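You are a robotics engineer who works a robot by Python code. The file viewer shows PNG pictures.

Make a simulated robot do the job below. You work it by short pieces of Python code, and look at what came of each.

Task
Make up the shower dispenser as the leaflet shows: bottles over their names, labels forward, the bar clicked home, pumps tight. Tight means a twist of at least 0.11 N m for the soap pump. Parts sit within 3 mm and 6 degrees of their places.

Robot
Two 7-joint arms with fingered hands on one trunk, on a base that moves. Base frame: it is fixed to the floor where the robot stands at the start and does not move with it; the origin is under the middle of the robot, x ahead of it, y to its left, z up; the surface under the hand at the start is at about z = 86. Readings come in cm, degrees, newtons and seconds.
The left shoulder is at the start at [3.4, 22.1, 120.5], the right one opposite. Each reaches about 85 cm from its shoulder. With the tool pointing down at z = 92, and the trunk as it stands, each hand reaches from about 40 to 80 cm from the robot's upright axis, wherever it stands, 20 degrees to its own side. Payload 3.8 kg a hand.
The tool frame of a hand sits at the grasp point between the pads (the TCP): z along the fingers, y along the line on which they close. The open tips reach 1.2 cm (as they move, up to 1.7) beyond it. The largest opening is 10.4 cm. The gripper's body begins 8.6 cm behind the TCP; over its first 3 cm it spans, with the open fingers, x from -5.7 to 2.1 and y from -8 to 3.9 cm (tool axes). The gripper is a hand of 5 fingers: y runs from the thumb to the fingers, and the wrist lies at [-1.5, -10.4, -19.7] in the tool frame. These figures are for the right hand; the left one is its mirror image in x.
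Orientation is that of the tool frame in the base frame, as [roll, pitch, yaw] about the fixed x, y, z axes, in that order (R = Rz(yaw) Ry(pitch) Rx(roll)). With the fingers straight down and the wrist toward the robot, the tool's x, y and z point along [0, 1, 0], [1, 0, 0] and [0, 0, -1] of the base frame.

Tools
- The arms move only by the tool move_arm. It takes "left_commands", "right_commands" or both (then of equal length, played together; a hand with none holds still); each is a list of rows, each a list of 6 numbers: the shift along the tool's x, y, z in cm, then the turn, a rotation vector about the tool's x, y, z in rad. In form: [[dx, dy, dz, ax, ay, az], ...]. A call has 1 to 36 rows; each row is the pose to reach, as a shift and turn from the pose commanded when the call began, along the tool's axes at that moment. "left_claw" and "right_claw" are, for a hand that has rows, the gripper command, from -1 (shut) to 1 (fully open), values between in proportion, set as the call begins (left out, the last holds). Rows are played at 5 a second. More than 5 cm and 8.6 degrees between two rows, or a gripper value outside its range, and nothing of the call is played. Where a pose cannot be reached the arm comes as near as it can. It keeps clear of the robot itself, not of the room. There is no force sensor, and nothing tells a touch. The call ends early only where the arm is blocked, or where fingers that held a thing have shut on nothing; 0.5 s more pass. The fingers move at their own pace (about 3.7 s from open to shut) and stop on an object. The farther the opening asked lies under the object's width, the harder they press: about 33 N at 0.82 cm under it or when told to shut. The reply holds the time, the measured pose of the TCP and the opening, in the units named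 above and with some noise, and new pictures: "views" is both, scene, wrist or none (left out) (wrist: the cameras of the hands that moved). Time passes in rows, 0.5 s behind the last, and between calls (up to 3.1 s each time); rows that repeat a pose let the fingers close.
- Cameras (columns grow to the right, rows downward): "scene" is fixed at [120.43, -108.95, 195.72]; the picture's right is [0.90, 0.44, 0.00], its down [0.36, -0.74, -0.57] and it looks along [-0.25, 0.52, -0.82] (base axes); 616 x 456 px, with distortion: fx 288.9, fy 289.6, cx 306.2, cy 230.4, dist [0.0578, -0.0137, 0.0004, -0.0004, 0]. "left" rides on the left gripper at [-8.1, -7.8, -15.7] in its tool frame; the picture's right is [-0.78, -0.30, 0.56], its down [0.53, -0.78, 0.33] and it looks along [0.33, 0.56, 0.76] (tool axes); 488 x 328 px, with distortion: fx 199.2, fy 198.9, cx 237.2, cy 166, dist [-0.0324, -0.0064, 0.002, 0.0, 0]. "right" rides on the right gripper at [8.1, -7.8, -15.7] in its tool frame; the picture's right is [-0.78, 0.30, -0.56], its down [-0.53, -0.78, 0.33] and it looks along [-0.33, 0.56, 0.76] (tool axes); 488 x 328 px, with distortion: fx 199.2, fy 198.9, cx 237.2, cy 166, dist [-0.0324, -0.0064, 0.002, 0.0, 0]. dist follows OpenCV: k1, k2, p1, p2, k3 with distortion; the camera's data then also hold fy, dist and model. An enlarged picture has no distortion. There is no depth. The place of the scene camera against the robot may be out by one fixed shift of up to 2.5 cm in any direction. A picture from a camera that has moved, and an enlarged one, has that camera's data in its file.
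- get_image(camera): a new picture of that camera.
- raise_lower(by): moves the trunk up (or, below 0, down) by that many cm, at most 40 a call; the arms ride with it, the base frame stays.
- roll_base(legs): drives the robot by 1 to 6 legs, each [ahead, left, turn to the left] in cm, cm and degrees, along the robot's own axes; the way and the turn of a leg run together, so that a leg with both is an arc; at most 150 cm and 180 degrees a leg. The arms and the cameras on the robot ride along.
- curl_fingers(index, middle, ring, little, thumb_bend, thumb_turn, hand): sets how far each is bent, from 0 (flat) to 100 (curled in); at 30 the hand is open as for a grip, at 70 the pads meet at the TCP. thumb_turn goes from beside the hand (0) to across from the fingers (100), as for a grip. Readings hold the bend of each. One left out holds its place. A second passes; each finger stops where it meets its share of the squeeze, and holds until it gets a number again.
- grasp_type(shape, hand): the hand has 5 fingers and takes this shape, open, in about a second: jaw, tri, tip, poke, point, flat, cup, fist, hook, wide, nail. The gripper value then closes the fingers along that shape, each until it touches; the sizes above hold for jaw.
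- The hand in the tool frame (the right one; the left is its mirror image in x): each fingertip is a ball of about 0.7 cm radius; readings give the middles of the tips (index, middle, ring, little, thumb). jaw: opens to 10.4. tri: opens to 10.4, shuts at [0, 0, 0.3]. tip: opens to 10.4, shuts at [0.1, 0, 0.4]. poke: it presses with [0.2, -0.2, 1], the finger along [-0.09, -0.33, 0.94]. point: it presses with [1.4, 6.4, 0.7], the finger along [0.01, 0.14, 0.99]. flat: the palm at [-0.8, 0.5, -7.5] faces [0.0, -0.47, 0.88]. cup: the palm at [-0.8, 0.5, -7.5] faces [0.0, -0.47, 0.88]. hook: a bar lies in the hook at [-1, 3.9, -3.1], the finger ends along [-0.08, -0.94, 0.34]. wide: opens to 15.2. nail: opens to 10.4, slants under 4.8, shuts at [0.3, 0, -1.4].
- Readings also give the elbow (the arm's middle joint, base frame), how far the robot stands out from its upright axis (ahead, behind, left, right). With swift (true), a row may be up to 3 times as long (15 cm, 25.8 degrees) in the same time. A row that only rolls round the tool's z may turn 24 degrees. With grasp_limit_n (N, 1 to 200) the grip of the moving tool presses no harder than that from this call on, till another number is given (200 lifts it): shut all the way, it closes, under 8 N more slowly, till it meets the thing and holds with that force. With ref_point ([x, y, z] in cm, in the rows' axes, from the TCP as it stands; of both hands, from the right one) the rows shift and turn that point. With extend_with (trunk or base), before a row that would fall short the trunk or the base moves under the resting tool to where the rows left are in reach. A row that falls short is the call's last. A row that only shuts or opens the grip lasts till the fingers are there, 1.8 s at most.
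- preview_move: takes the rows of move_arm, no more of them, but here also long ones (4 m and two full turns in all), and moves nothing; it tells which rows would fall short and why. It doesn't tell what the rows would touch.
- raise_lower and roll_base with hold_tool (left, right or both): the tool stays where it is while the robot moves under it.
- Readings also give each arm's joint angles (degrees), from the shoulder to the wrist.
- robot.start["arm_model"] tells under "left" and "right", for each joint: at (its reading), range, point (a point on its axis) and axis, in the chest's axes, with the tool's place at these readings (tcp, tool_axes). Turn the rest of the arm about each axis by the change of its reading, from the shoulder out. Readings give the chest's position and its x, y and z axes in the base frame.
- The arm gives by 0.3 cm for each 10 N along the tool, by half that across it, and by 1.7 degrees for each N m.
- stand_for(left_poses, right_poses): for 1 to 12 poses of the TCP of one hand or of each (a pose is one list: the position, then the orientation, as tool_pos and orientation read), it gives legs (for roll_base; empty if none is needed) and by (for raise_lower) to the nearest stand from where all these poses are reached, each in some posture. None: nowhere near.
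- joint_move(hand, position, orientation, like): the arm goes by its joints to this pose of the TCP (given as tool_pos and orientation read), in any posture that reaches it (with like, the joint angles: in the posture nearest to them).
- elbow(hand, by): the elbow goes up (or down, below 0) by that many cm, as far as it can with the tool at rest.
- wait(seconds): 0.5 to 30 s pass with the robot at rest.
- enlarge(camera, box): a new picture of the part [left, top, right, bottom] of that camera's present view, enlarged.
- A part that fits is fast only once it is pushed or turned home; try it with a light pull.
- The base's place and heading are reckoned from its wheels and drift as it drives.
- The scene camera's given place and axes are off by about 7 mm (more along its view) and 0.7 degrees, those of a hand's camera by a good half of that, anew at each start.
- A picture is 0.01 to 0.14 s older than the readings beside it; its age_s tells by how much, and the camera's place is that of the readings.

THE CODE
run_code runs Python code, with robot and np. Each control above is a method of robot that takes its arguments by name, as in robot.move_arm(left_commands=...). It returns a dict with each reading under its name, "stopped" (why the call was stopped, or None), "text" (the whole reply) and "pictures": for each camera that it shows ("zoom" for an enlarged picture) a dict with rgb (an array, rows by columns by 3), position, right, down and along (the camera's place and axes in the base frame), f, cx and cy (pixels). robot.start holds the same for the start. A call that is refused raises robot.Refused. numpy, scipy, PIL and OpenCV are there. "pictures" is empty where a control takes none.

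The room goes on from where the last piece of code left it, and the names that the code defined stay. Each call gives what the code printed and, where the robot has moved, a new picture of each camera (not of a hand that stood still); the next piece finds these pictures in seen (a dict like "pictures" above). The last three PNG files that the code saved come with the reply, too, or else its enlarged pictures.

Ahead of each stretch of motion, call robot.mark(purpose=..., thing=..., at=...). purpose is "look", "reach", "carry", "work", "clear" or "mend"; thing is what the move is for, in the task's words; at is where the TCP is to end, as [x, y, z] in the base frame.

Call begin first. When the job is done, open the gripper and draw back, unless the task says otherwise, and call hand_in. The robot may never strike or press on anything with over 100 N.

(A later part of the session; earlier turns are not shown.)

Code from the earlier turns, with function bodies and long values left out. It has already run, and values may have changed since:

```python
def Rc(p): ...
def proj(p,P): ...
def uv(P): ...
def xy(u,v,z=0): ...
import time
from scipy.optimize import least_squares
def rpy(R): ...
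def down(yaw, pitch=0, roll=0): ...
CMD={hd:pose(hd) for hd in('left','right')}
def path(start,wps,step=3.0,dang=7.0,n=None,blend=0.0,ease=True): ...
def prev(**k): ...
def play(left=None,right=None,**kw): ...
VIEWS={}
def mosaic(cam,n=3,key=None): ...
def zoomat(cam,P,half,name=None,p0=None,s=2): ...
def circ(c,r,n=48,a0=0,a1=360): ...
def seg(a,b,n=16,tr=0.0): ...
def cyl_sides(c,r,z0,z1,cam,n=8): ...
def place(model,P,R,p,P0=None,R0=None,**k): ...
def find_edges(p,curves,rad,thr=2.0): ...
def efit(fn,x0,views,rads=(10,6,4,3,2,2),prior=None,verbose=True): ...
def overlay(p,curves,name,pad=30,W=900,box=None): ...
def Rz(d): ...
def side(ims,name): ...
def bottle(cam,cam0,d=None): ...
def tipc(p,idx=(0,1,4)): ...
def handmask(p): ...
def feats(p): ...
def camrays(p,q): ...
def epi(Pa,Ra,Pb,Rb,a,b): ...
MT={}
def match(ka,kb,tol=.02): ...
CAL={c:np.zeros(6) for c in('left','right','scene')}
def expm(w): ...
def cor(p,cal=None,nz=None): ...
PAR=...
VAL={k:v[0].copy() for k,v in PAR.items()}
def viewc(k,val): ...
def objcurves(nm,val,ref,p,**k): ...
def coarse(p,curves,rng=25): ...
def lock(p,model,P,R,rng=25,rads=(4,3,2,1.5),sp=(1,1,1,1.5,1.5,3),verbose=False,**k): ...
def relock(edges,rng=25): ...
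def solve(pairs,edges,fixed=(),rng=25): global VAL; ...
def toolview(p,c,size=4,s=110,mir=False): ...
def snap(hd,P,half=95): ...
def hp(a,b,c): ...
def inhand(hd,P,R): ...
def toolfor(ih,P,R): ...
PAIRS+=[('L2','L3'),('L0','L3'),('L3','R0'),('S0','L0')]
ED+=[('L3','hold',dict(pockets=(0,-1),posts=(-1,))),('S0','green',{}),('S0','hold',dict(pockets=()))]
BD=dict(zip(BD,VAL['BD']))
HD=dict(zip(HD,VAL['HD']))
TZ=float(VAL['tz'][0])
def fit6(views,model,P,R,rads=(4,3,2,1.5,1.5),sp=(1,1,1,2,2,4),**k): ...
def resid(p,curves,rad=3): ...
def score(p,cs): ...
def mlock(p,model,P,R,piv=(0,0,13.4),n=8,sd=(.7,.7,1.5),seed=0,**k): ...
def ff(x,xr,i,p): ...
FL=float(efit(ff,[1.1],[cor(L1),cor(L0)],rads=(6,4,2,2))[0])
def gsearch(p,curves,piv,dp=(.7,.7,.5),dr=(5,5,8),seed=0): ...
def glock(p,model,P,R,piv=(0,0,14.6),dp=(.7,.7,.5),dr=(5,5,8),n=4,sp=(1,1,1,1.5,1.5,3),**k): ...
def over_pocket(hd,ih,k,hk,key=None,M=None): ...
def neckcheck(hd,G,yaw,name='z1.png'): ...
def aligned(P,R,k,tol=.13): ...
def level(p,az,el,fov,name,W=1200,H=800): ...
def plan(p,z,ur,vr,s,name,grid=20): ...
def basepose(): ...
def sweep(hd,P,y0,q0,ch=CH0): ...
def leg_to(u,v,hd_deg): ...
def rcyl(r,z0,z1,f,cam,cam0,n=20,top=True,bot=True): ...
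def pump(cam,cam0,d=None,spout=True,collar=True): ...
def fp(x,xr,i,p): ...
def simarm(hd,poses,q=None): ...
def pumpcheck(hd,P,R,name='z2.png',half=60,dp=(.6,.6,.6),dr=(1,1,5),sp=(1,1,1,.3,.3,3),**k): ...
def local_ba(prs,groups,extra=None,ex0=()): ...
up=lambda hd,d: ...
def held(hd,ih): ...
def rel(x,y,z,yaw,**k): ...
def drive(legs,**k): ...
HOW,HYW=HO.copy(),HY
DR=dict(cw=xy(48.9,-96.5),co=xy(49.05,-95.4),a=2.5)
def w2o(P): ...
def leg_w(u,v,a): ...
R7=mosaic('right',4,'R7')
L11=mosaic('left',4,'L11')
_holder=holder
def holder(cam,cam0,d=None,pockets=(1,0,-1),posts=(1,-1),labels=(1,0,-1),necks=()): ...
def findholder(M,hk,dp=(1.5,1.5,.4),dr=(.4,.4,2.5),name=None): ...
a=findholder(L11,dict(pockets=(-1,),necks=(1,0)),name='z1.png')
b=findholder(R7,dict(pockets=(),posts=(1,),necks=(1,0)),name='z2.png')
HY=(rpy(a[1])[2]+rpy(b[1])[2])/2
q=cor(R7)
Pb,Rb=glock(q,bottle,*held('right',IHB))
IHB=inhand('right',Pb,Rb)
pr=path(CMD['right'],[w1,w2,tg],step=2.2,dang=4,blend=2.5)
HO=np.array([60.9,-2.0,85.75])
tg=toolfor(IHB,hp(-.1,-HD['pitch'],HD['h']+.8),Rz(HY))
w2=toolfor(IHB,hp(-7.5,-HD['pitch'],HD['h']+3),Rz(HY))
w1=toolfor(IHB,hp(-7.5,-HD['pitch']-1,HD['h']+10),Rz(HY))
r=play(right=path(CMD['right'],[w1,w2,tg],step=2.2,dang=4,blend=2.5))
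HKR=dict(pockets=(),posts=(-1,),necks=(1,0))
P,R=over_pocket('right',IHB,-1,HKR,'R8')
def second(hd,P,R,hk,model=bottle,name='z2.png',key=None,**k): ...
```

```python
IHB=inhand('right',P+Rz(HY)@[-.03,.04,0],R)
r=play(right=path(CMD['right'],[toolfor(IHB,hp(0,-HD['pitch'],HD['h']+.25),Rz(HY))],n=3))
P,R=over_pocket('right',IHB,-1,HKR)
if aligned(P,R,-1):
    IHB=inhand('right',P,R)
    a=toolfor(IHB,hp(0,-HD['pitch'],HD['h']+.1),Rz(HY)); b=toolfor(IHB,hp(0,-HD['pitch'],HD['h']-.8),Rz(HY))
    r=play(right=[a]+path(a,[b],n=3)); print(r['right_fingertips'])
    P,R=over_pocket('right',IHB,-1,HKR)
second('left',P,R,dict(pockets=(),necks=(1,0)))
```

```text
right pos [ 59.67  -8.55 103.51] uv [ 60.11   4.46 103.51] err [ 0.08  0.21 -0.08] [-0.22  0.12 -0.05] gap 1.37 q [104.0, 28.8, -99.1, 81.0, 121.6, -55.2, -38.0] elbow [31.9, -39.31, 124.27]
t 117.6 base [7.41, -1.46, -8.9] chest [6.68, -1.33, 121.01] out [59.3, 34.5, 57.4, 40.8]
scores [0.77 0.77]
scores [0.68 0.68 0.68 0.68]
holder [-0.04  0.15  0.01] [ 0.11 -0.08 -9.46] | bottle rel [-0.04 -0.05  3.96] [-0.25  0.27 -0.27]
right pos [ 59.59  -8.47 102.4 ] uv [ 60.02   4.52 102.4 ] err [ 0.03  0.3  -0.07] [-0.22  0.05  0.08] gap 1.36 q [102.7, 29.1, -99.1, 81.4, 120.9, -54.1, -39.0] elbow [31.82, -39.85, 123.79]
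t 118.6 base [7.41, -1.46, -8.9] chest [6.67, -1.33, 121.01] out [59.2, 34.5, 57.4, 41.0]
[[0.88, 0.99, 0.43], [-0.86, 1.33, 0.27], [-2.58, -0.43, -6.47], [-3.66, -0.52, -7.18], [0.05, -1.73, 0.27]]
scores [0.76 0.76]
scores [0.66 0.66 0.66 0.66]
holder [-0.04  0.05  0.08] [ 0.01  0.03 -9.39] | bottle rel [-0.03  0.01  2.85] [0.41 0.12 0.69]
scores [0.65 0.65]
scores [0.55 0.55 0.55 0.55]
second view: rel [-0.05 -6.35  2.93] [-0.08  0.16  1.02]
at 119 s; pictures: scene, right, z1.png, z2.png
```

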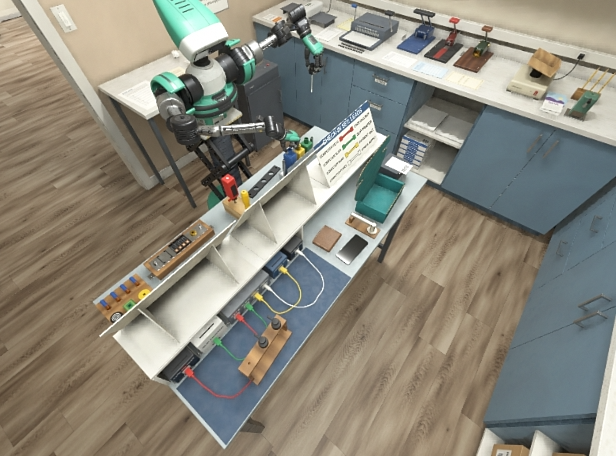

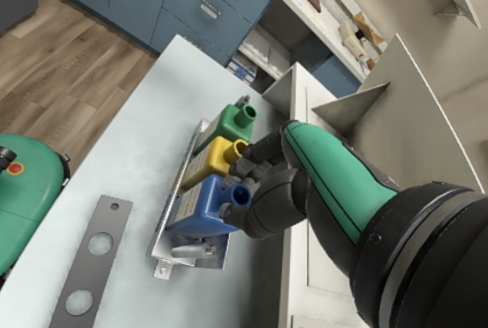

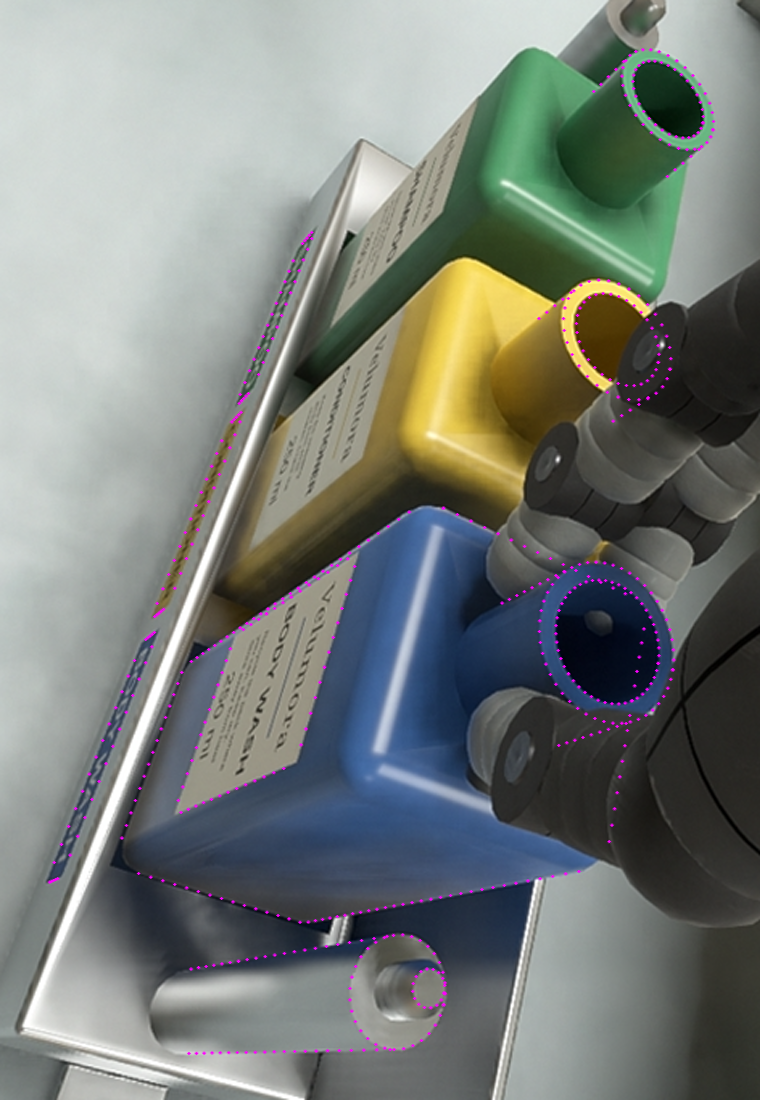

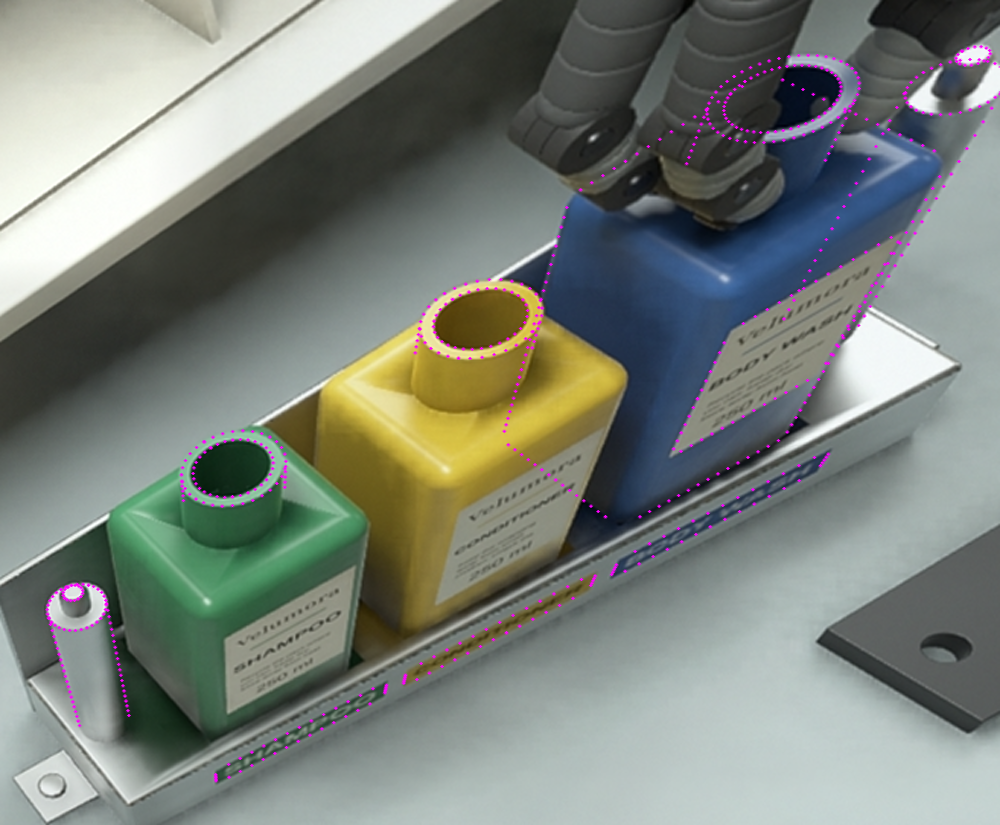

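```python
r=play(right=path(CMD['right'],[up('right',-(2.88-FL+.15))],n=4))
P,R=over_pocket('right',IHB,-1,HKR,'R9')
AD=dict(L=12.4,w=2.05,t=1.0,R=1.35,r=.42,pitch=6.42,py=11.23)
def bar(cam,cam0,d=None,holes=(1,0,-1),pins=(1,-1)):
    d=d or AD; L,w,t=d['L'],d['w'],d['t']; c=[]
    for s in(1,-1):
        c.append(seg([s*w,-L,t],[s*w,L,t],50,.02)); c.append(seg([-w,s*L,t],[w,s*L,t],10,.1))
        if cam0[0]*s>2.05+2: c.append(seg([s*w,-L,0],[s*w,L,0],50,.02))
        if cam0[1]*s>12.4+2: c.append(seg([-w,s*L,0],[w,s*L,0],10,.1))
    for s in pins: c.append(circ([0,s*d['py'],t],d['r'],24))
    for k in holes: c.append(circ([0,k*d['pitch'],t],d['R'],36))
    return c
vs=[cor(VIEWS[k]) for k in('R0','L0','S0','L5')]
BW=xy(56.5,-8.7,TZ); S=glock(vs[0],bar,BW,Rz(-6),piv=(0,0,1),dp=(1,1,.3),dr=(.3,.3,3),sp=(1,1,.3,.1,.1,2)); print(S[0],rpy(S[1]))
def fbar(x,xr,i,p): return place(bar,np.r_[x[3*i:3*i+2],TZ],Rz(x[3*i+2]),p,np.r_[xr[3*i:3*i+2],TZ],Rz(xr[3*i+2]),d=dict(zip(AD,x[12:])))
x=efit(fbar,np.r_[np.tile(np.r_[S[0][:2],rpy(S[1])[2]],4),list(AD.values())],vs,rads=(8,5,3,2,1.5)); print(x)
side([overlay(p,fbar(x,x,i,p),None,W=600) for i,p in enumerate(vs)],'z2.png'); XA=x.copy()
```

```text
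right pos [ 59.49  -8.5  100.84] uv [ 59.93   4.47 100.84] err [-0.07  0.27  0.14] [-0.12  0.02  0.08] gap 1.42 q [101.0, 29.2, -99.4, 81.7, 119.9, -52.8, -39.4] elbow [31.95, -39.7, 123.12]
t 119.7 base [7.41, -1.46, -8.9] chest [6.66, -1.33, 121.01] out [59.2, 34.5, 57.4, 41.0]
scores [0.71 0.71]
scores [0.6 0.6 0.6 0.6]
holder [-0.11 -0.06  0.17] [-0.01  0.09 -9.35] | bottle rel [-0.02 -0.02  1.33] [ 0.03 -0.13  0.61]
scores [0.66 0.66 0.66 0.66]
[ 53.52 -20.61  86.11] [ 0.33 -0.18 -6.17]
fit: n 918 inl 0.82 med 0.26
[ 53.5  -20.73  -6.26  53.52 -20.79  -6.26  53.48 -20.64  -6.27  53.52 -20.87  -6.26  12.46   2.12   0.92   1.36   0.47   6.43  11.27]
at 120 s; pictures: scene, right, z1.png
```

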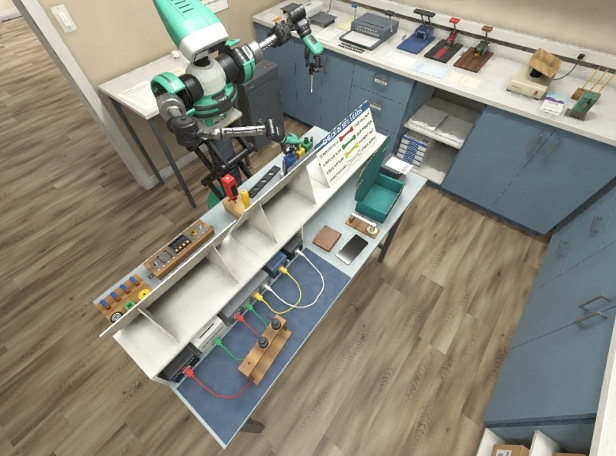

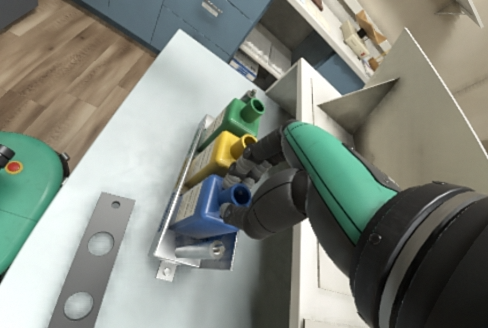

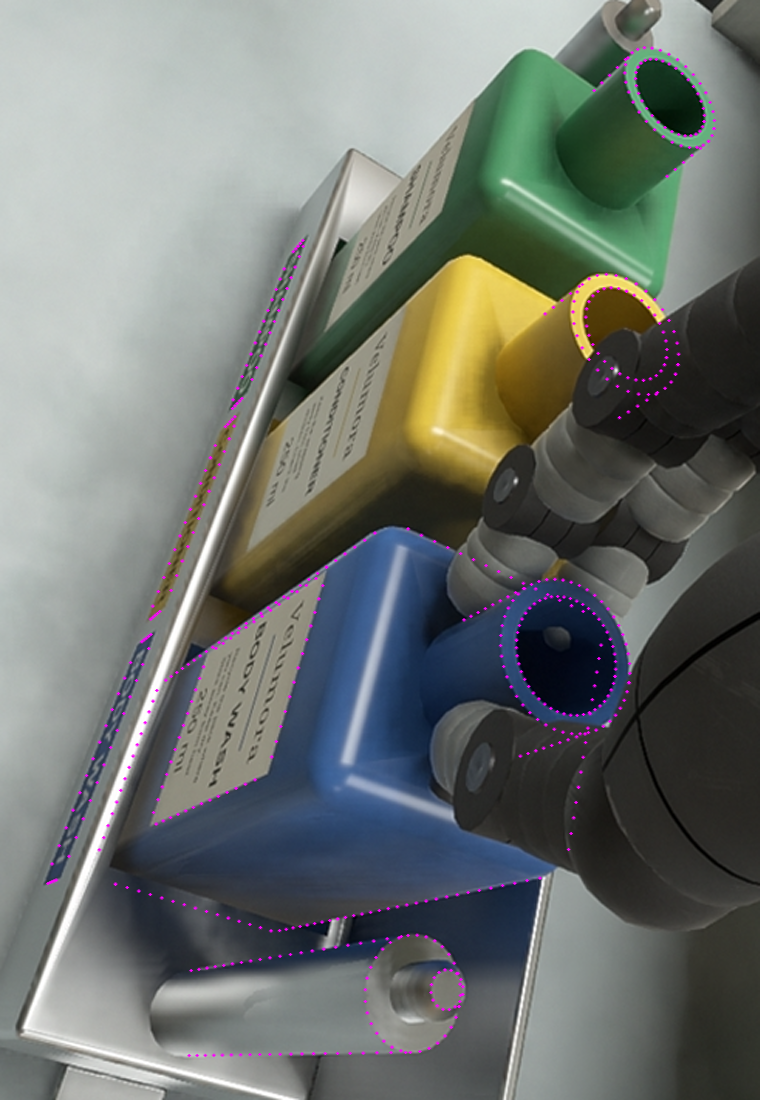

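```python
AD=dict(zip(AD,XA[12:]))
brel=Rz(HYW).T@(np.array([53.5,-20.75,TZ])-HOW); BP=hp(*brel); BY=-6.26-HYW+HY; print(BP,BY,basepose()[1].T@(BP-basepose()[0]))
robot.mark(purpose='clear',thing='body wash bottle',at=up('right',5)[0].tolist())
r=play(right=[CMD['right']],right_claw=-0.2)
r=play(right=path(CMD['right'],[up('right',3.5)],n=3))
robot.mark(purpose='reach',thing='bar',at=(BP+[0,0,1]).tolist())
pr=path(CMD['right'],[(BP+[1,4,21],down(BY+20)),(BP+[0,0,6],down(BY))],step=2.5,dang=6.5,blend=3); print(len(pr)); prev(right=pr); simarm('right',pr+[(BP+[0,0,1],down(BY))])
print(np.array([np.r_[Rz(HY).T@(p[0]-HO),rpy(p[1])[2]-90-HY] for p in pr]))
```

```text
[ 49.64 -19.22  85.75] -3.2936529838027955 [ 44.47 -11.02  85.75]
right pos [ 59.45  -8.65 100.79] uv [ 59.92   4.32 100.79] err [-0.11  0.12  0.09] [-0.22  0.05  0.08] gap 4.24 q [100.9, 29.2, -99.4, 81.7, 119.8, -52.7, -39.4] elbow [31.84, -39.59, 122.89]
t 121.4 base [7.41, -1.46, -8.9] chest [6.67, -1.33, 121.01] out [59.2, 34.5, 57.4, 41.0]
right pos [ 59.41  -8.6  104.26] uv [ 59.87   4.36 104.26] err [-0.15  0.17  0.06] [-0.22  0.05  0.08] gap 4.24 q [104.3, 29.3, -98.5, 81.5, 121.6, -55.6, -38.3] elbow [31.54, -39.79, 124.66]
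t 122.4 base [7.41, -1.46, -8.9] chest [6.65, -1.32, 121.06] out [59.1, 34.5, 57.4, 41.0]
19
every row is in reach
right fingertips at the last pose, as now bent (base frame): [[52.4, -18.3, 91.4], [52.3, -20.1, 91.4], [48.7, -21.5, 97.3], [48.5, -22.7, 98.0], [46.6, -18.9, 91.5]]
right [ 106.   44. -128.  122.   36.  -57.   97.] 0.0 [[35.8, -38.8, 123.3], [42.5, -11.3, 106.5], [45.8, -10.7, 102.1]] cam [ 43.66  -1.37 102.38]
[[ -0.31  -7.01  18.49  82.  ]
 [ -0.66  -7.36  18.61  79.48]
 [ -1.23  -7.94  18.79  75.28]
 [ -2.03  -8.75  19.06  69.43]
 [ -2.9   -9.64  19.34  63.05]
 [ -3.78 -10.52  19.63  56.66]
 [ -4.65 -11.41  19.92  50.28]
 [ -5.52 -12.29  20.21  43.89]
 [ -6.39 -13.18  20.49  37.51]
 [ -7.23 -14.05  20.66  31.12]
 [ -7.78 -14.84  19.9   25.49]
 [ -8.   -15.54  18.08  22.33]
 [ -8.05 -16.19  15.71  19.18]
 [ -8.1  -16.84  13.34  16.02]
 [ -8.15 -17.49  10.97  12.86]
 [ -8.2  -18.08   8.8    9.97]
 [ -8.23 -18.51   7.25   7.89]
 [ -8.25 -18.77   6.31   6.64]
 [ -8.26 -18.85   6.     6.23]]
at 122 s; pictures: scene, right
```

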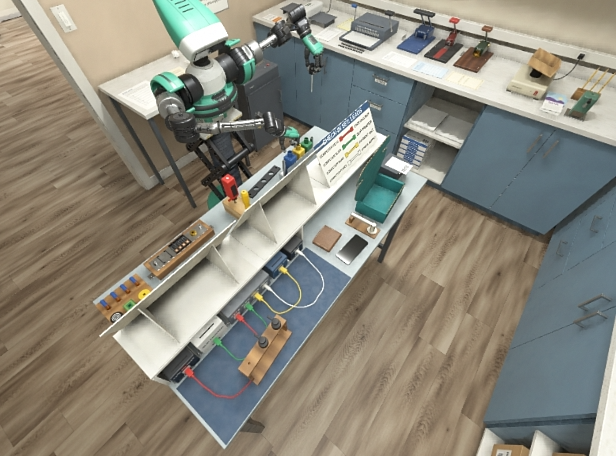

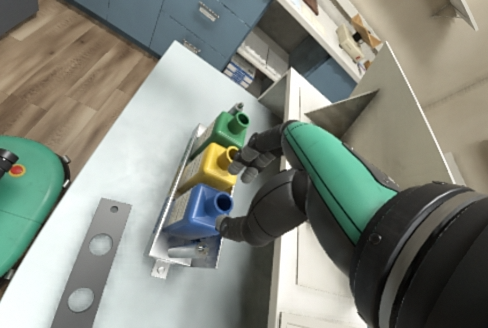

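```python
r=play(right=pr,right_claw=0.22); print(r['right_fingertips'])
R10=mosaic('right',4,'R10'); L12=mosaic('left',4,'L12')
def barcheck(M,P,R,name,dp=(.8,.8,.4),dr=(.4,.4,2),sp=(1,1,.5,.3,.3,2),**k):
    q=cor(M); P,R=glock(q,bar,P,R,piv=(0,0,1),dp=dp,dr=dr,sp=sp,**k); T,RT=CMD['right']; print(M['cam'],'bar',P,rpy(R),'in tool',RT.T@(P-T))
    overlay(q,place(bar,P,R,q,**k),name,W=1000,pad=60); return P,R
a=barcheck(R10,BP,Rz(BY),'z1.png'); b=barcheck(R7,BP,Rz(BY),'z3.png')
zoomat('scene',BP+[0,0,5],51,'z2.png',s=1);
```

```text
right pos [ 49.53 -19.05  91.88] uv [52.47 -7.97 91.88] err [-0.11  0.17  0.13] [ 0.02  0.3  -0.21] gap 6.21 q [113.2, 46.1, -125.8, 126.8, 45.7, -59.3, 92.1] elbow [25.48, -46.25, 125.75]
t 126.6 base [7.41, -1.46, -8.9] chest [6.7, -1.49, 120.86] out [51.5, 34.5, 57.4, 48.6]
[[0.94, 3.88, 0.45], [-0.97, 3.9, 0.35], [-2.48, -0.74, -5.5], [-3.73, -0.81, -6.21], [0.03, -4.02, 0.36]]
scores [0.65 0.64 0.64 0.64]
right bar [ 49.98 -19.45  85.95] [ 0.1   0.83 -3.18] in tool [-0.21  0.35  5.8 ]
scores [0.88 0.88 0.88 0.87]
right bar [ 49.59 -19.19  85.65] [-0.2   0.55 -3.26] in tool [ 0.04 -0.05  6.1 ]
at 127 s; pictures: scene, right, z1.png, z3.png, z2.png
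```

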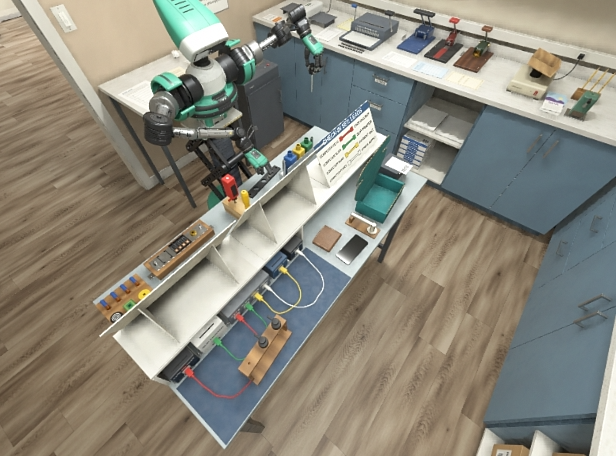

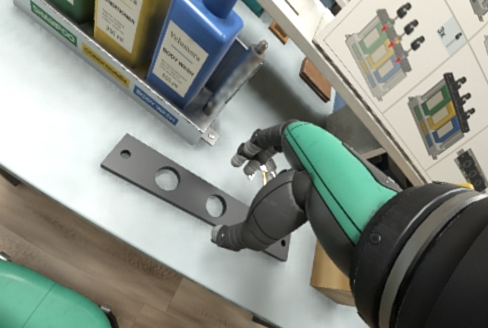

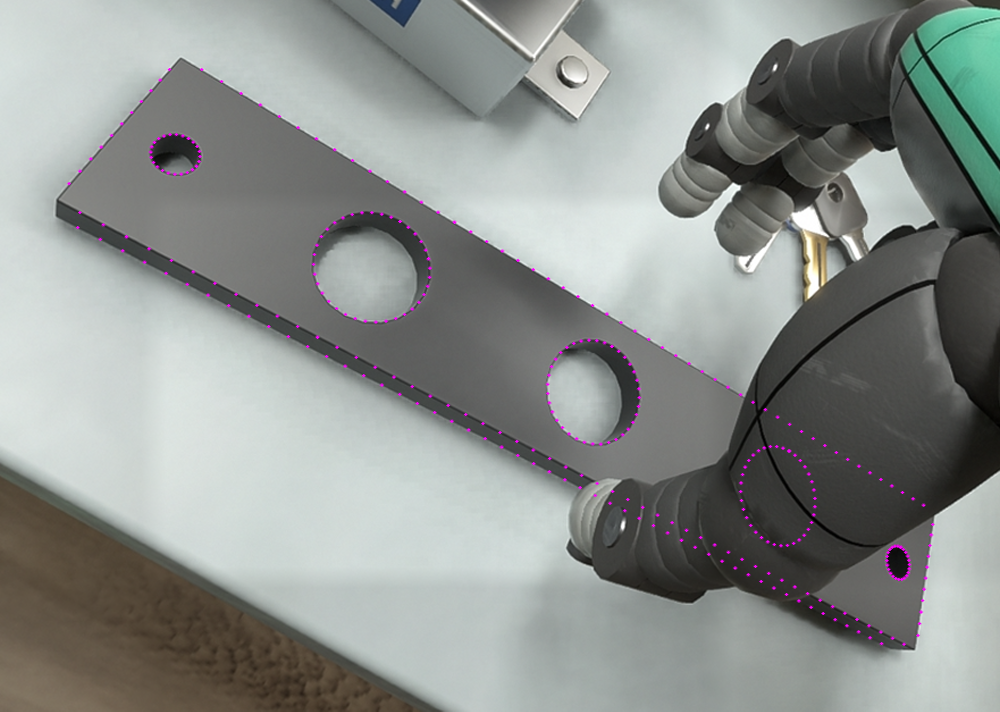

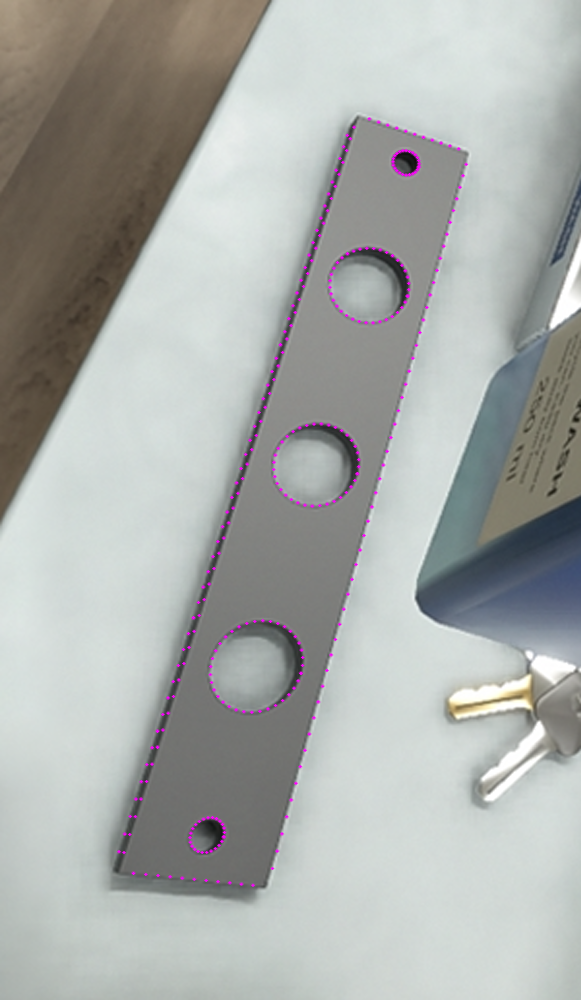

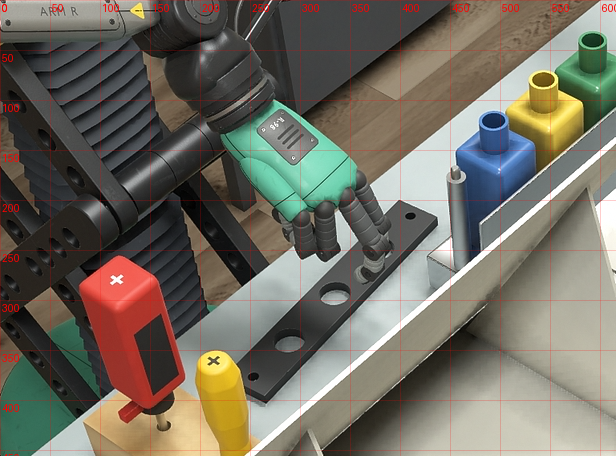

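```python
_bar=bar
def bar(cam,cam0,d=None,holes=(1,0,-1),pins=(1,-1),low=True):
    d=d or AD; c=_bar(cam,cam0,d,holes,pins)
    if low:
      for k in holes:
        v=cam0[:2]-[0,k*6.42]; a=np.degrees(np.arctan2(-v[1],-v[0])); c.append(circ([0,k*d['pitch'],0],d['R'],14,a-55,a+55))
    return c
AD.update(w=2.05,L=12.42)
PAR['AD']=(np.array(list(AD.values())),np.full(7,.3)); VAL['AD']=PAR['AD'][0].copy()
for nm,v in(('bar',[53.5,-20.75,-6.26]),('bar2',[49.8,-19.3,-3.2]),('hold2',[HO[0],HO[1],HY])): PAR[nm]=(np.array(v),np.array([2,2,5.])); VAL[nm]=np.array(v)
def modd(nm,val):
    return (holder,dict(zip(HD,val['HD']))) if nm[:4]=='hold' else (bar,dict(zip(AD,val['AD']))) if nm[:3]=='bar' else (bottle,dict(zip(BD,val['BD'])))
def solve(pairs,edges,quiet=True):
    global VAL
    vs=sorted({k for pr in pairs for k in pr}|{e[0] for e in edges})
    for k in vs:
        if 'nz_'+k not in PAR and k[0]!='S':
            v=VIEWS[k]; T,RT=v['tool']; m=(T+RT@[8.15*(1 if k[0]=='R' else -1),-7.8,-15.7]-v['position'])/2
            PAR['nz_'+k]=(np.r_[m,0,0,0],np.array([.08]*3+[.12]*3)); VAL.setdefault('nz_'+k,np.zeros(6))
    keys=list(PAR); ix=np.cumsum([0]+[len(VAL[k]) for k in keys])
    un=lambda x:{k:x[ix[i]:ix[i+1]] for i,k in enumerate(keys)}
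    x0=np.concatenate([PAR[k][0] for k in keys]); sg=np.concatenate([PAR[k][1] for k in keys])
    ref=dict(VAL); W0={k:viewc(k,ref) for k in vs}; E=[]
    for k,nm,kw in edges:
        p=W0[k]; mod,d=modd(nm,ref); P0,R0=np.r_[ref[nm][:2],ref['tz']],Rz(ref[nm][2])
        m2=lambda cam,c0,**kk:mod(cam,R0.T@(p['position']-P0),**kk)
        P,R=lock(p,m2,P0,R0,d=d,rads=(5,4,3,2,1.5),**kw); cs=place(m2,P,R,p,d=d,**kw); E.append(find_edges(p,cs,2.5)); print(k,nm,P-P0,round(score(p,cs),2),end='; ')
    def oc(k,nm,val,p,kw):
        mod,d=modd(nm,val); P,R,P0,R0=np.r_[val[nm][:2],val['tz']],Rz(val[nm][2]),np.r_[ref[nm][:2],ref['tz']],Rz(ref[nm][2])
        return np.vstack(mod(R.T@(p['position']-P),R0.T@(W0[k]['position']-P0),d=d,**kw))@R.T+P
    for c in(6,.5):
        def f(x):
            val=un(x); W={k:viewc(k,val) for k in vs}; r=[]
            for a,b in pairs: r.append(800*epi(W[a]['position'],Rc(W[a]),W[b]['position'],Rc(W[b]),*MT[a,b]))
            for (k,nm,kw),e in zip(edges,E): r.append((((proj(W[k],oc(k,nm,val,W[k],kw))-e[0])*e[1]).sum(1))[e[2]])
            r=np.concatenate(r); r=np.sign(r)*c*np.sqrt(np.log1p((r/c)**2))
            return np.r_[r/.8,(x-x0)/sg]
        s=least_squares(f,np.concatenate([VAL[k] for k in keys]),x_scale=sg,max_nfev=12); VAL=un(s.x)
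    sd=np.sqrt(np.diag(np.linalg.inv(s.jac.T@s.jac))); print('\nmed',np.median(abs(s.fun)))
    for i,k in enumerate(keys): print(k,VAL[k]-(PAR[k][0] if k[:2]=='nz' else 0),sd[ix[i]:ix[i+1]] if k[:2] not in('nz','BD','HD','AD') else '')
    for c in CAL: CAL[c]=VAL['cal_'+c]
    for k in vs:
        if 'nz_'+k in VAL: VIEWS[k]['nz']=VAL['nz_'+k]
for k in [k for k in PAR if k[:2]=='nz']: del PAR[k]
PAIRS=[p for p in PAIRS if 'L3' not in p]
for a,b in[('R7','R8'),('R7','R10'),('R7','L11'),('R10','L11')]: match(a,b)
PAIRS+=[p for p in[('R7','R8'),('R7','R10'),('R7','L11'),('R10','L11')] if p in MT and len(MT[p][0])>60]
ED+=[('R0','bar',{}),('S0','bar',{}),('L5','bar',{}),('R7','bar2',{}),('R8','bar2',{}),('R10','bar2',dict(holes=(1,0))),('L11','hold2',dict(pockets=(-1,))),('R7','hold2',dict(pockets=(),posts=(1,))),('R8','hold2',dict(pockets=(),posts=(1,-1)))]
t0=time.time(); solve(PAIRS,ED); print(time.time()-t0)
```

```text
R7 R8 1843 1553 1380
R7 R10 291 48 35
R7 L11 660 410 310
R10 L11 287 121 105
L0 green [ 0.11  0.02 -0.33] 0.74; L1 green [-0.01 -0.02  0.06] 0.81; L0 yellow [ 0.05 -0.03 -0.08] 0.79; L0 hold [-0.    0.01  0.01] 0.82; L1 yellow [ 0.02 -0.   -0.01] 0.88; L1 hold [-0.    0.02  0.04] 0.36; R0 yellow [-0.04 -0.04  0.08] 0.78; R0 hold [ 0.    0.   -0.01] 0.8; L2 green2 [-0.03 -0.01  0.02] 0.77; L2 yellow [-0.  0.  0.] 0.84; L2 hold [ 0.01 -0.01  0.  ] 0.66; L3 hold [ 0.  0. -0.] 0.84; S0 green [-0.08  0.2  -0.18] 0.63; S0 hold [-0.14  0.28 -0.23] 0.78; R0 bar [0.   0.14 0.38] 0.71; S0 bar [ 0.37 -0.41  0.62] 0.88; L5 bar [ 0.08 -0.02  0.25] 0.35; R7 bar2 [-0.11  0.07  0.02] 0.81; R8 bar2 [-0.15  0.23  0.19] 0.35; R10 bar2 [ 0.19 -0.13  0.17] 0.58; L11 hold2 [ 0.34 -0.43 -0.21] 0.78; R7 hold2 [-0.09 -0.   -0.19] 0.76; R8 hold2 [-0.02  0.11 -0.06] 0.76; 
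med 0.22153745757025362
tz [86.02] [0.16]
green [63.11 24.4   9.71] [0.09 0.09 0.15]
yellow [ 74.39  14.33 -13.29] [0.08 0.09 0.12]
hold [ 65.27  -4.15 -12.53] [0.07 0.07 0.09]
BD [ 2.5  12.08  0.7  14.54  1.2   0.92  1.91  3.98 10.  ] 
HD [12.5   3.23  3.62  2.57  6.4  11.2   0.8  13.23  0.26 14.21 11.2   2.89  1.33  2.68] 
cal_left [-0.16  0.09  0.54  0.13  0.06  0.04] [0.12 0.08 0.12 0.07 0.06 0.08]
cal_right [ 0.13  0.67 -0.56  0.16  0.09  0.38] [0.1  0.09 0.11 0.07 0.07 0.08]
cal_scene [-0.31 -1.4   0.75 -0.15  0.12  0.12] [0.23 0.21 0.24 0.06 0.06 0.08]
green2 [61.52 18.59  8.43] [0.08 0.09 0.14]
AD [12.4   2.08  0.98  1.35  0.47  6.4  11.2 ] 
bar [ 53.18 -20.67  -6.33] [0.07 0.07 0.1 ]
bar2 [ 49.65 -19.54  -3.31] [0.06 0.07 0.1 ]
hold2 [60.86 -2.44 -9.57] [0.06 0.07 0.1 ]
nz_L0 [ 0.02 -0.01 -0.01  0.02 -0.04 -0.  ] 
nz_L1 [-0.01  0.05 -0.06 -0.02  0.1   0.04] 
nz_L11 [-0.05  0.03  0.06 -0.06 -0.08  0.01] 
nz_L2 [ 0.02 -0.05  0.08  0.05  0.01  0.01] 
nz_L3 [ 0.03 -0.08 -0.01 -0.    0.07 -0.03] 
nz_L5 [ 0.    0.09 -0.07 -0.04 -0.04 -0.06] 
nz_R0 [-0.03  0.03 -0.06  0.05  0.01  0.05] 
nz_R1 [-0.02 -0.03  0.02  0.03 -0.08  0.07] 
nz_R10 [ 0.    0.02 -0.05 -0.04  0.03 -0.03] 
nz_R7 [ 0.04  0.06  0.03  0.06 -0.03 -0.03] 
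nz_R8 [ 0.   -0.11  0.05  0.02 -0.04 -0.01] 
21.718989372253418
at 127 s; pictures: none, as the robot has not moved
```

```python
BD=dict(zip(BD,VAL['BD'])); HD=dict(zip(HD,VAL['HD'])); AD=dict(zip(AD,VAL['AD'])); TZ=float(VAL['tz'][0]); FL=1.25
HOW=np.r_[VAL['hold'][:2],TZ]; HYW=float(VAL['hold'][2]); HO=np.r_[VAL['hold2'][:2],TZ]; HY=float(VAL['hold2'][2])
BP=np.r_[VAL['bar2'][:2],TZ]; BY=float(VAL['bar2'][2])
CMD['right']=(CMD['right'][0]+[-.08,.18,.05],CMD['right'][1])
r=play(right=path(CMD['right'],[(BP+[0,0,2.2],down(BY)),(BP+[0,0,.92],down(BY))],n=6)); print(r['right_fingertips'])
z=zoomat('right',BP,100); a=barcheck(z,BP,Rz(BY),'z1.png',holes=(1,0))
zoomat('scene',BP+[0,0,2],30,'z2.png',s=1);
```

```text
right pos [ 49.64 -19.48  87.28] uv [52.67 -8.37 87.28] err [-0.01  0.06  0.34] [-0.1   0.01 -0.09] gap 6.17 q [103.6, 46.2, -124.7, 123.2, 36.8, -58.4, 93.8] elbow [26.19, -46.59, 122.2]
t 128.2 base [7.41, -1.46, -8.9] chest [6.67, -1.49, 120.96] out [51.7, 34.5, 57.4, 48.7]
[[0.94, 3.88, 0.45], [-0.92, 3.8, 0.26], [-2.48, -0.74, -5.5], [-3.73, -0.81, -6.21], [0.03, -4.02, 0.36]]
scores [0.66 0.66 0.66 0.65]
right bar [ 49.72 -19.48  85.94] [ 0.08  0.3  -3.05] in tool [0.06 0.06 1.  ]
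at 128 s; pictures: scene, right, z1.png, z2.png
```

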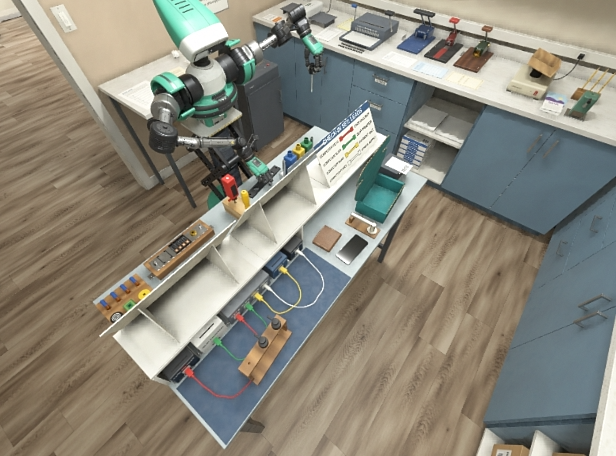

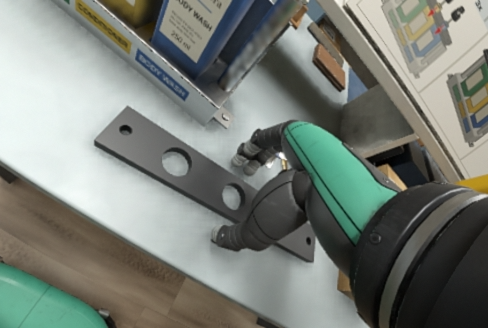

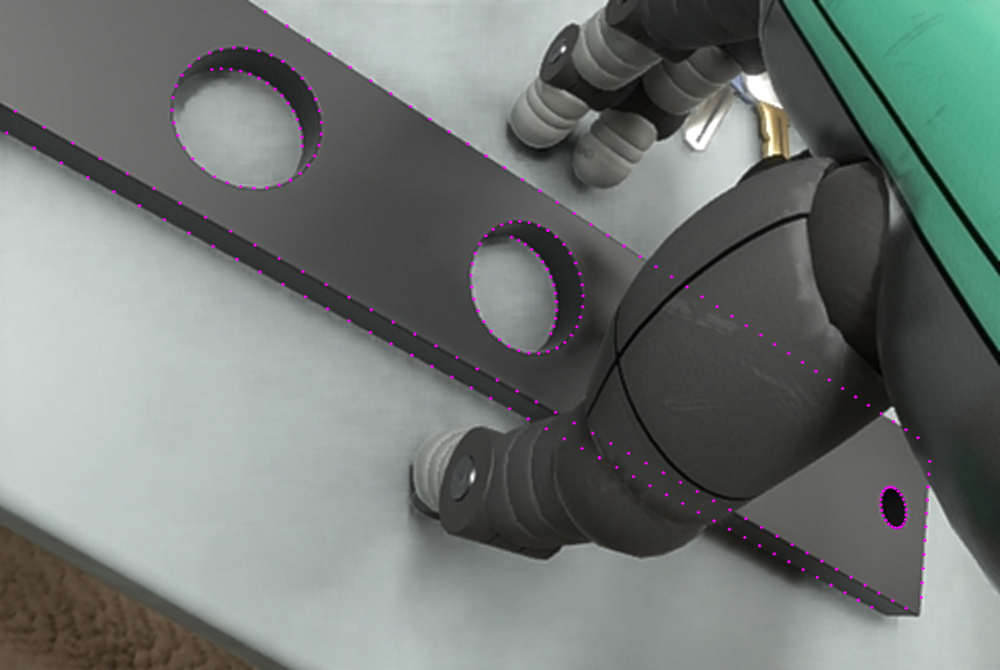

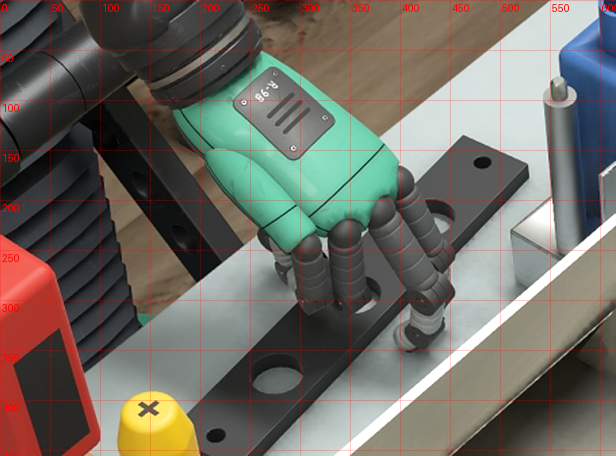

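```python
r=play(right=[CMD['right']],right_claw=-1,grasp_limit_n=15); print(r['right_fingertips'])
z=zoomat('right',BP,130); a=barcheck(z,BP,Rz(BY),'z1.png',holes=(1,0),dr=(2,8,5),sp=(1,1,.5,2,3,2))
zoomat('right',BP,60,'z2.png');
```

```text
right pos [ 49.68 -19.5   87.3 ] uv [52.71 -8.38 87.3 ] err [0.03 0.04 0.36] [ 0.21  0.09 -0.29] gap 3.61 q [103.6, 46.3, -124.7, 123.2, 36.8, -58.3, 93.8] elbow [25.78, -46.74, 122.54]
t 130.3 base [7.41, -1.46, -8.9] chest [6.69, -1.49, 120.96] out [50.9, 34.5, 57.4, 48.8]
[[0.95, 2.4, 0.44], [-0.9, 2.46, 0.3], [-2.48, -0.7, -6.02], [-3.58, -0.78, -6.42], [0.02, -2.8, 0.34]]
scores [0.76 0.76 0.76 0.76]
right bar [ 49.67 -19.49  85.93] [ 0.    0.35 -2.64] in tool [0.05 0.02 1.01]
at 130 s; pictures: scene, right, z1.png, z2.png
```

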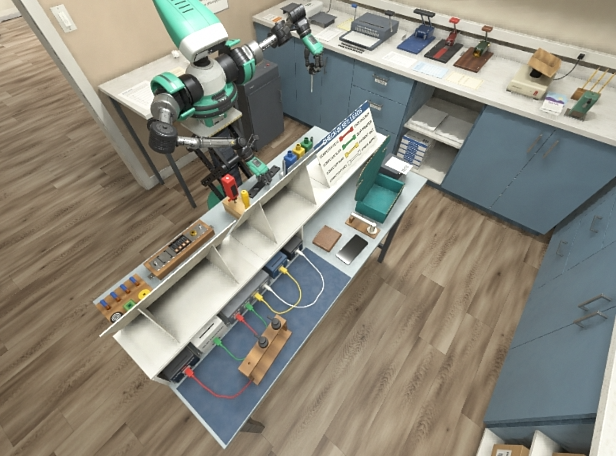

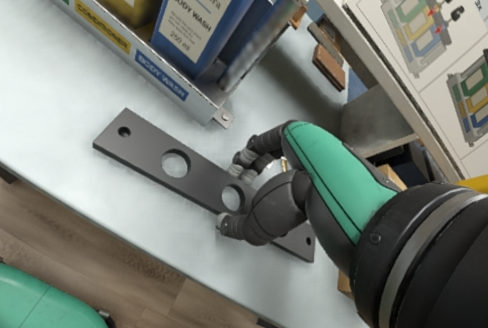

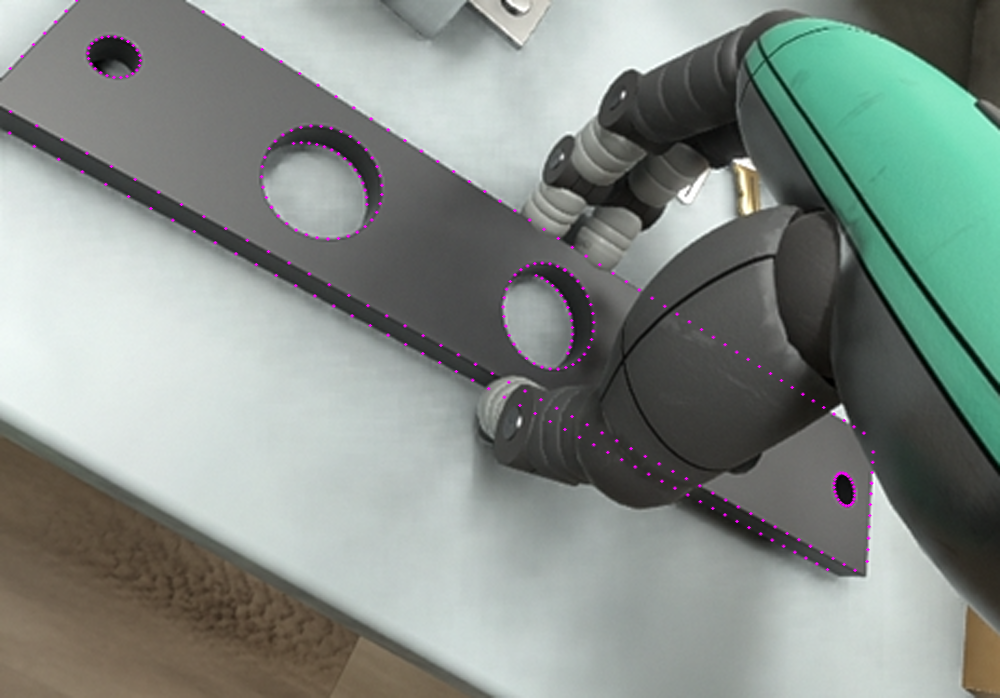

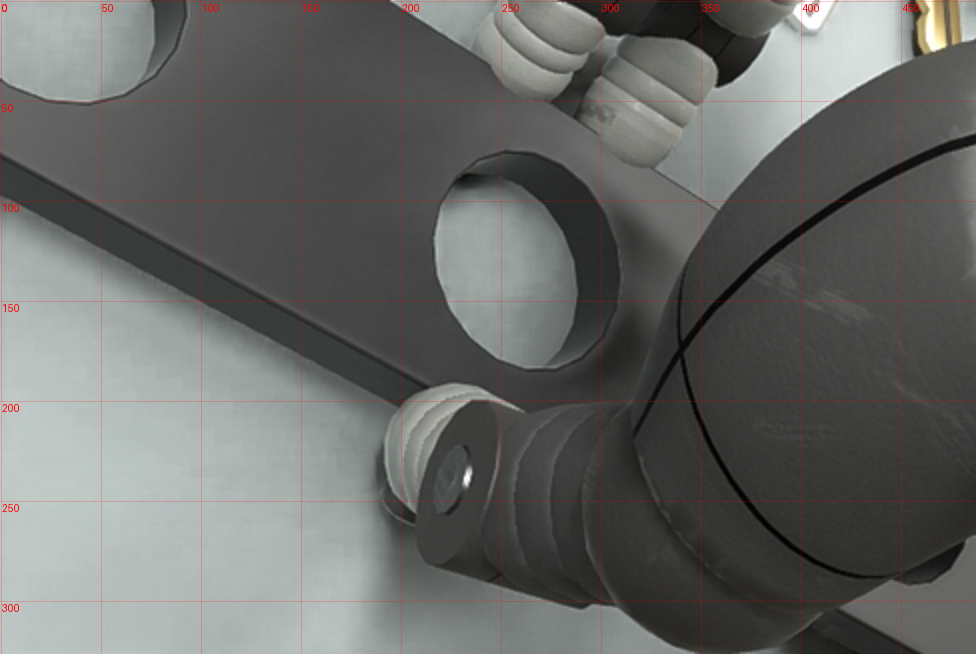

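```python
robot.mark(purpose='carry',thing='bar',at=hp(0,0,HD['ph']+1.2).tolist())
r=play(right=path(CMD['right'],[up('right',1.8)],n=4)); print(r['right_fingertips'])
z=zoomat('right',BP+[0,0,1.5],140); a=barcheck(z,BP+[0,0,1.3],Rz(BY),'z1.png',holes=(1,0),dp=(.6,.6,1.4),dr=(6,15,5),sp=(1,1,.5,2,3,2))
zoomat('scene',BP+[0,0,2],30,'z2.png',s=1);
```

```text
right pos [ 49.69 -19.57  88.7 ] uv [52.73 -8.44 88.7 ] err [ 0.04 -0.03 -0.04] [-0.08  0.31 -0.09] gap 3.49 q [105.4, 47.2, -123.7, 124.4, 39.6, -59.1, 91.9] elbow [25.66, -46.71, 123.12]
t 131.4 base [7.41, -1.46, -8.9] chest [6.77, -1.33, 120.91] out [50.9, 34.5, 57.4, 49.1]
[[0.95, 2.4, 0.44], [-0.93, 2.5, 0.42], [-2.41, -0.51, -6.52], [-3.8, -0.48, -6.97], [0.02, -2.8, 0.34]]
scores [0.81 0.81 0.81 0.8 ]
right bar [ 49.64 -19.61  87.36] [ 0.53  0.75 -2.83] in tool [-0.07 -0.01  1.38]
at 131 s; pictures: scene, right, z1.png, z2.png
```

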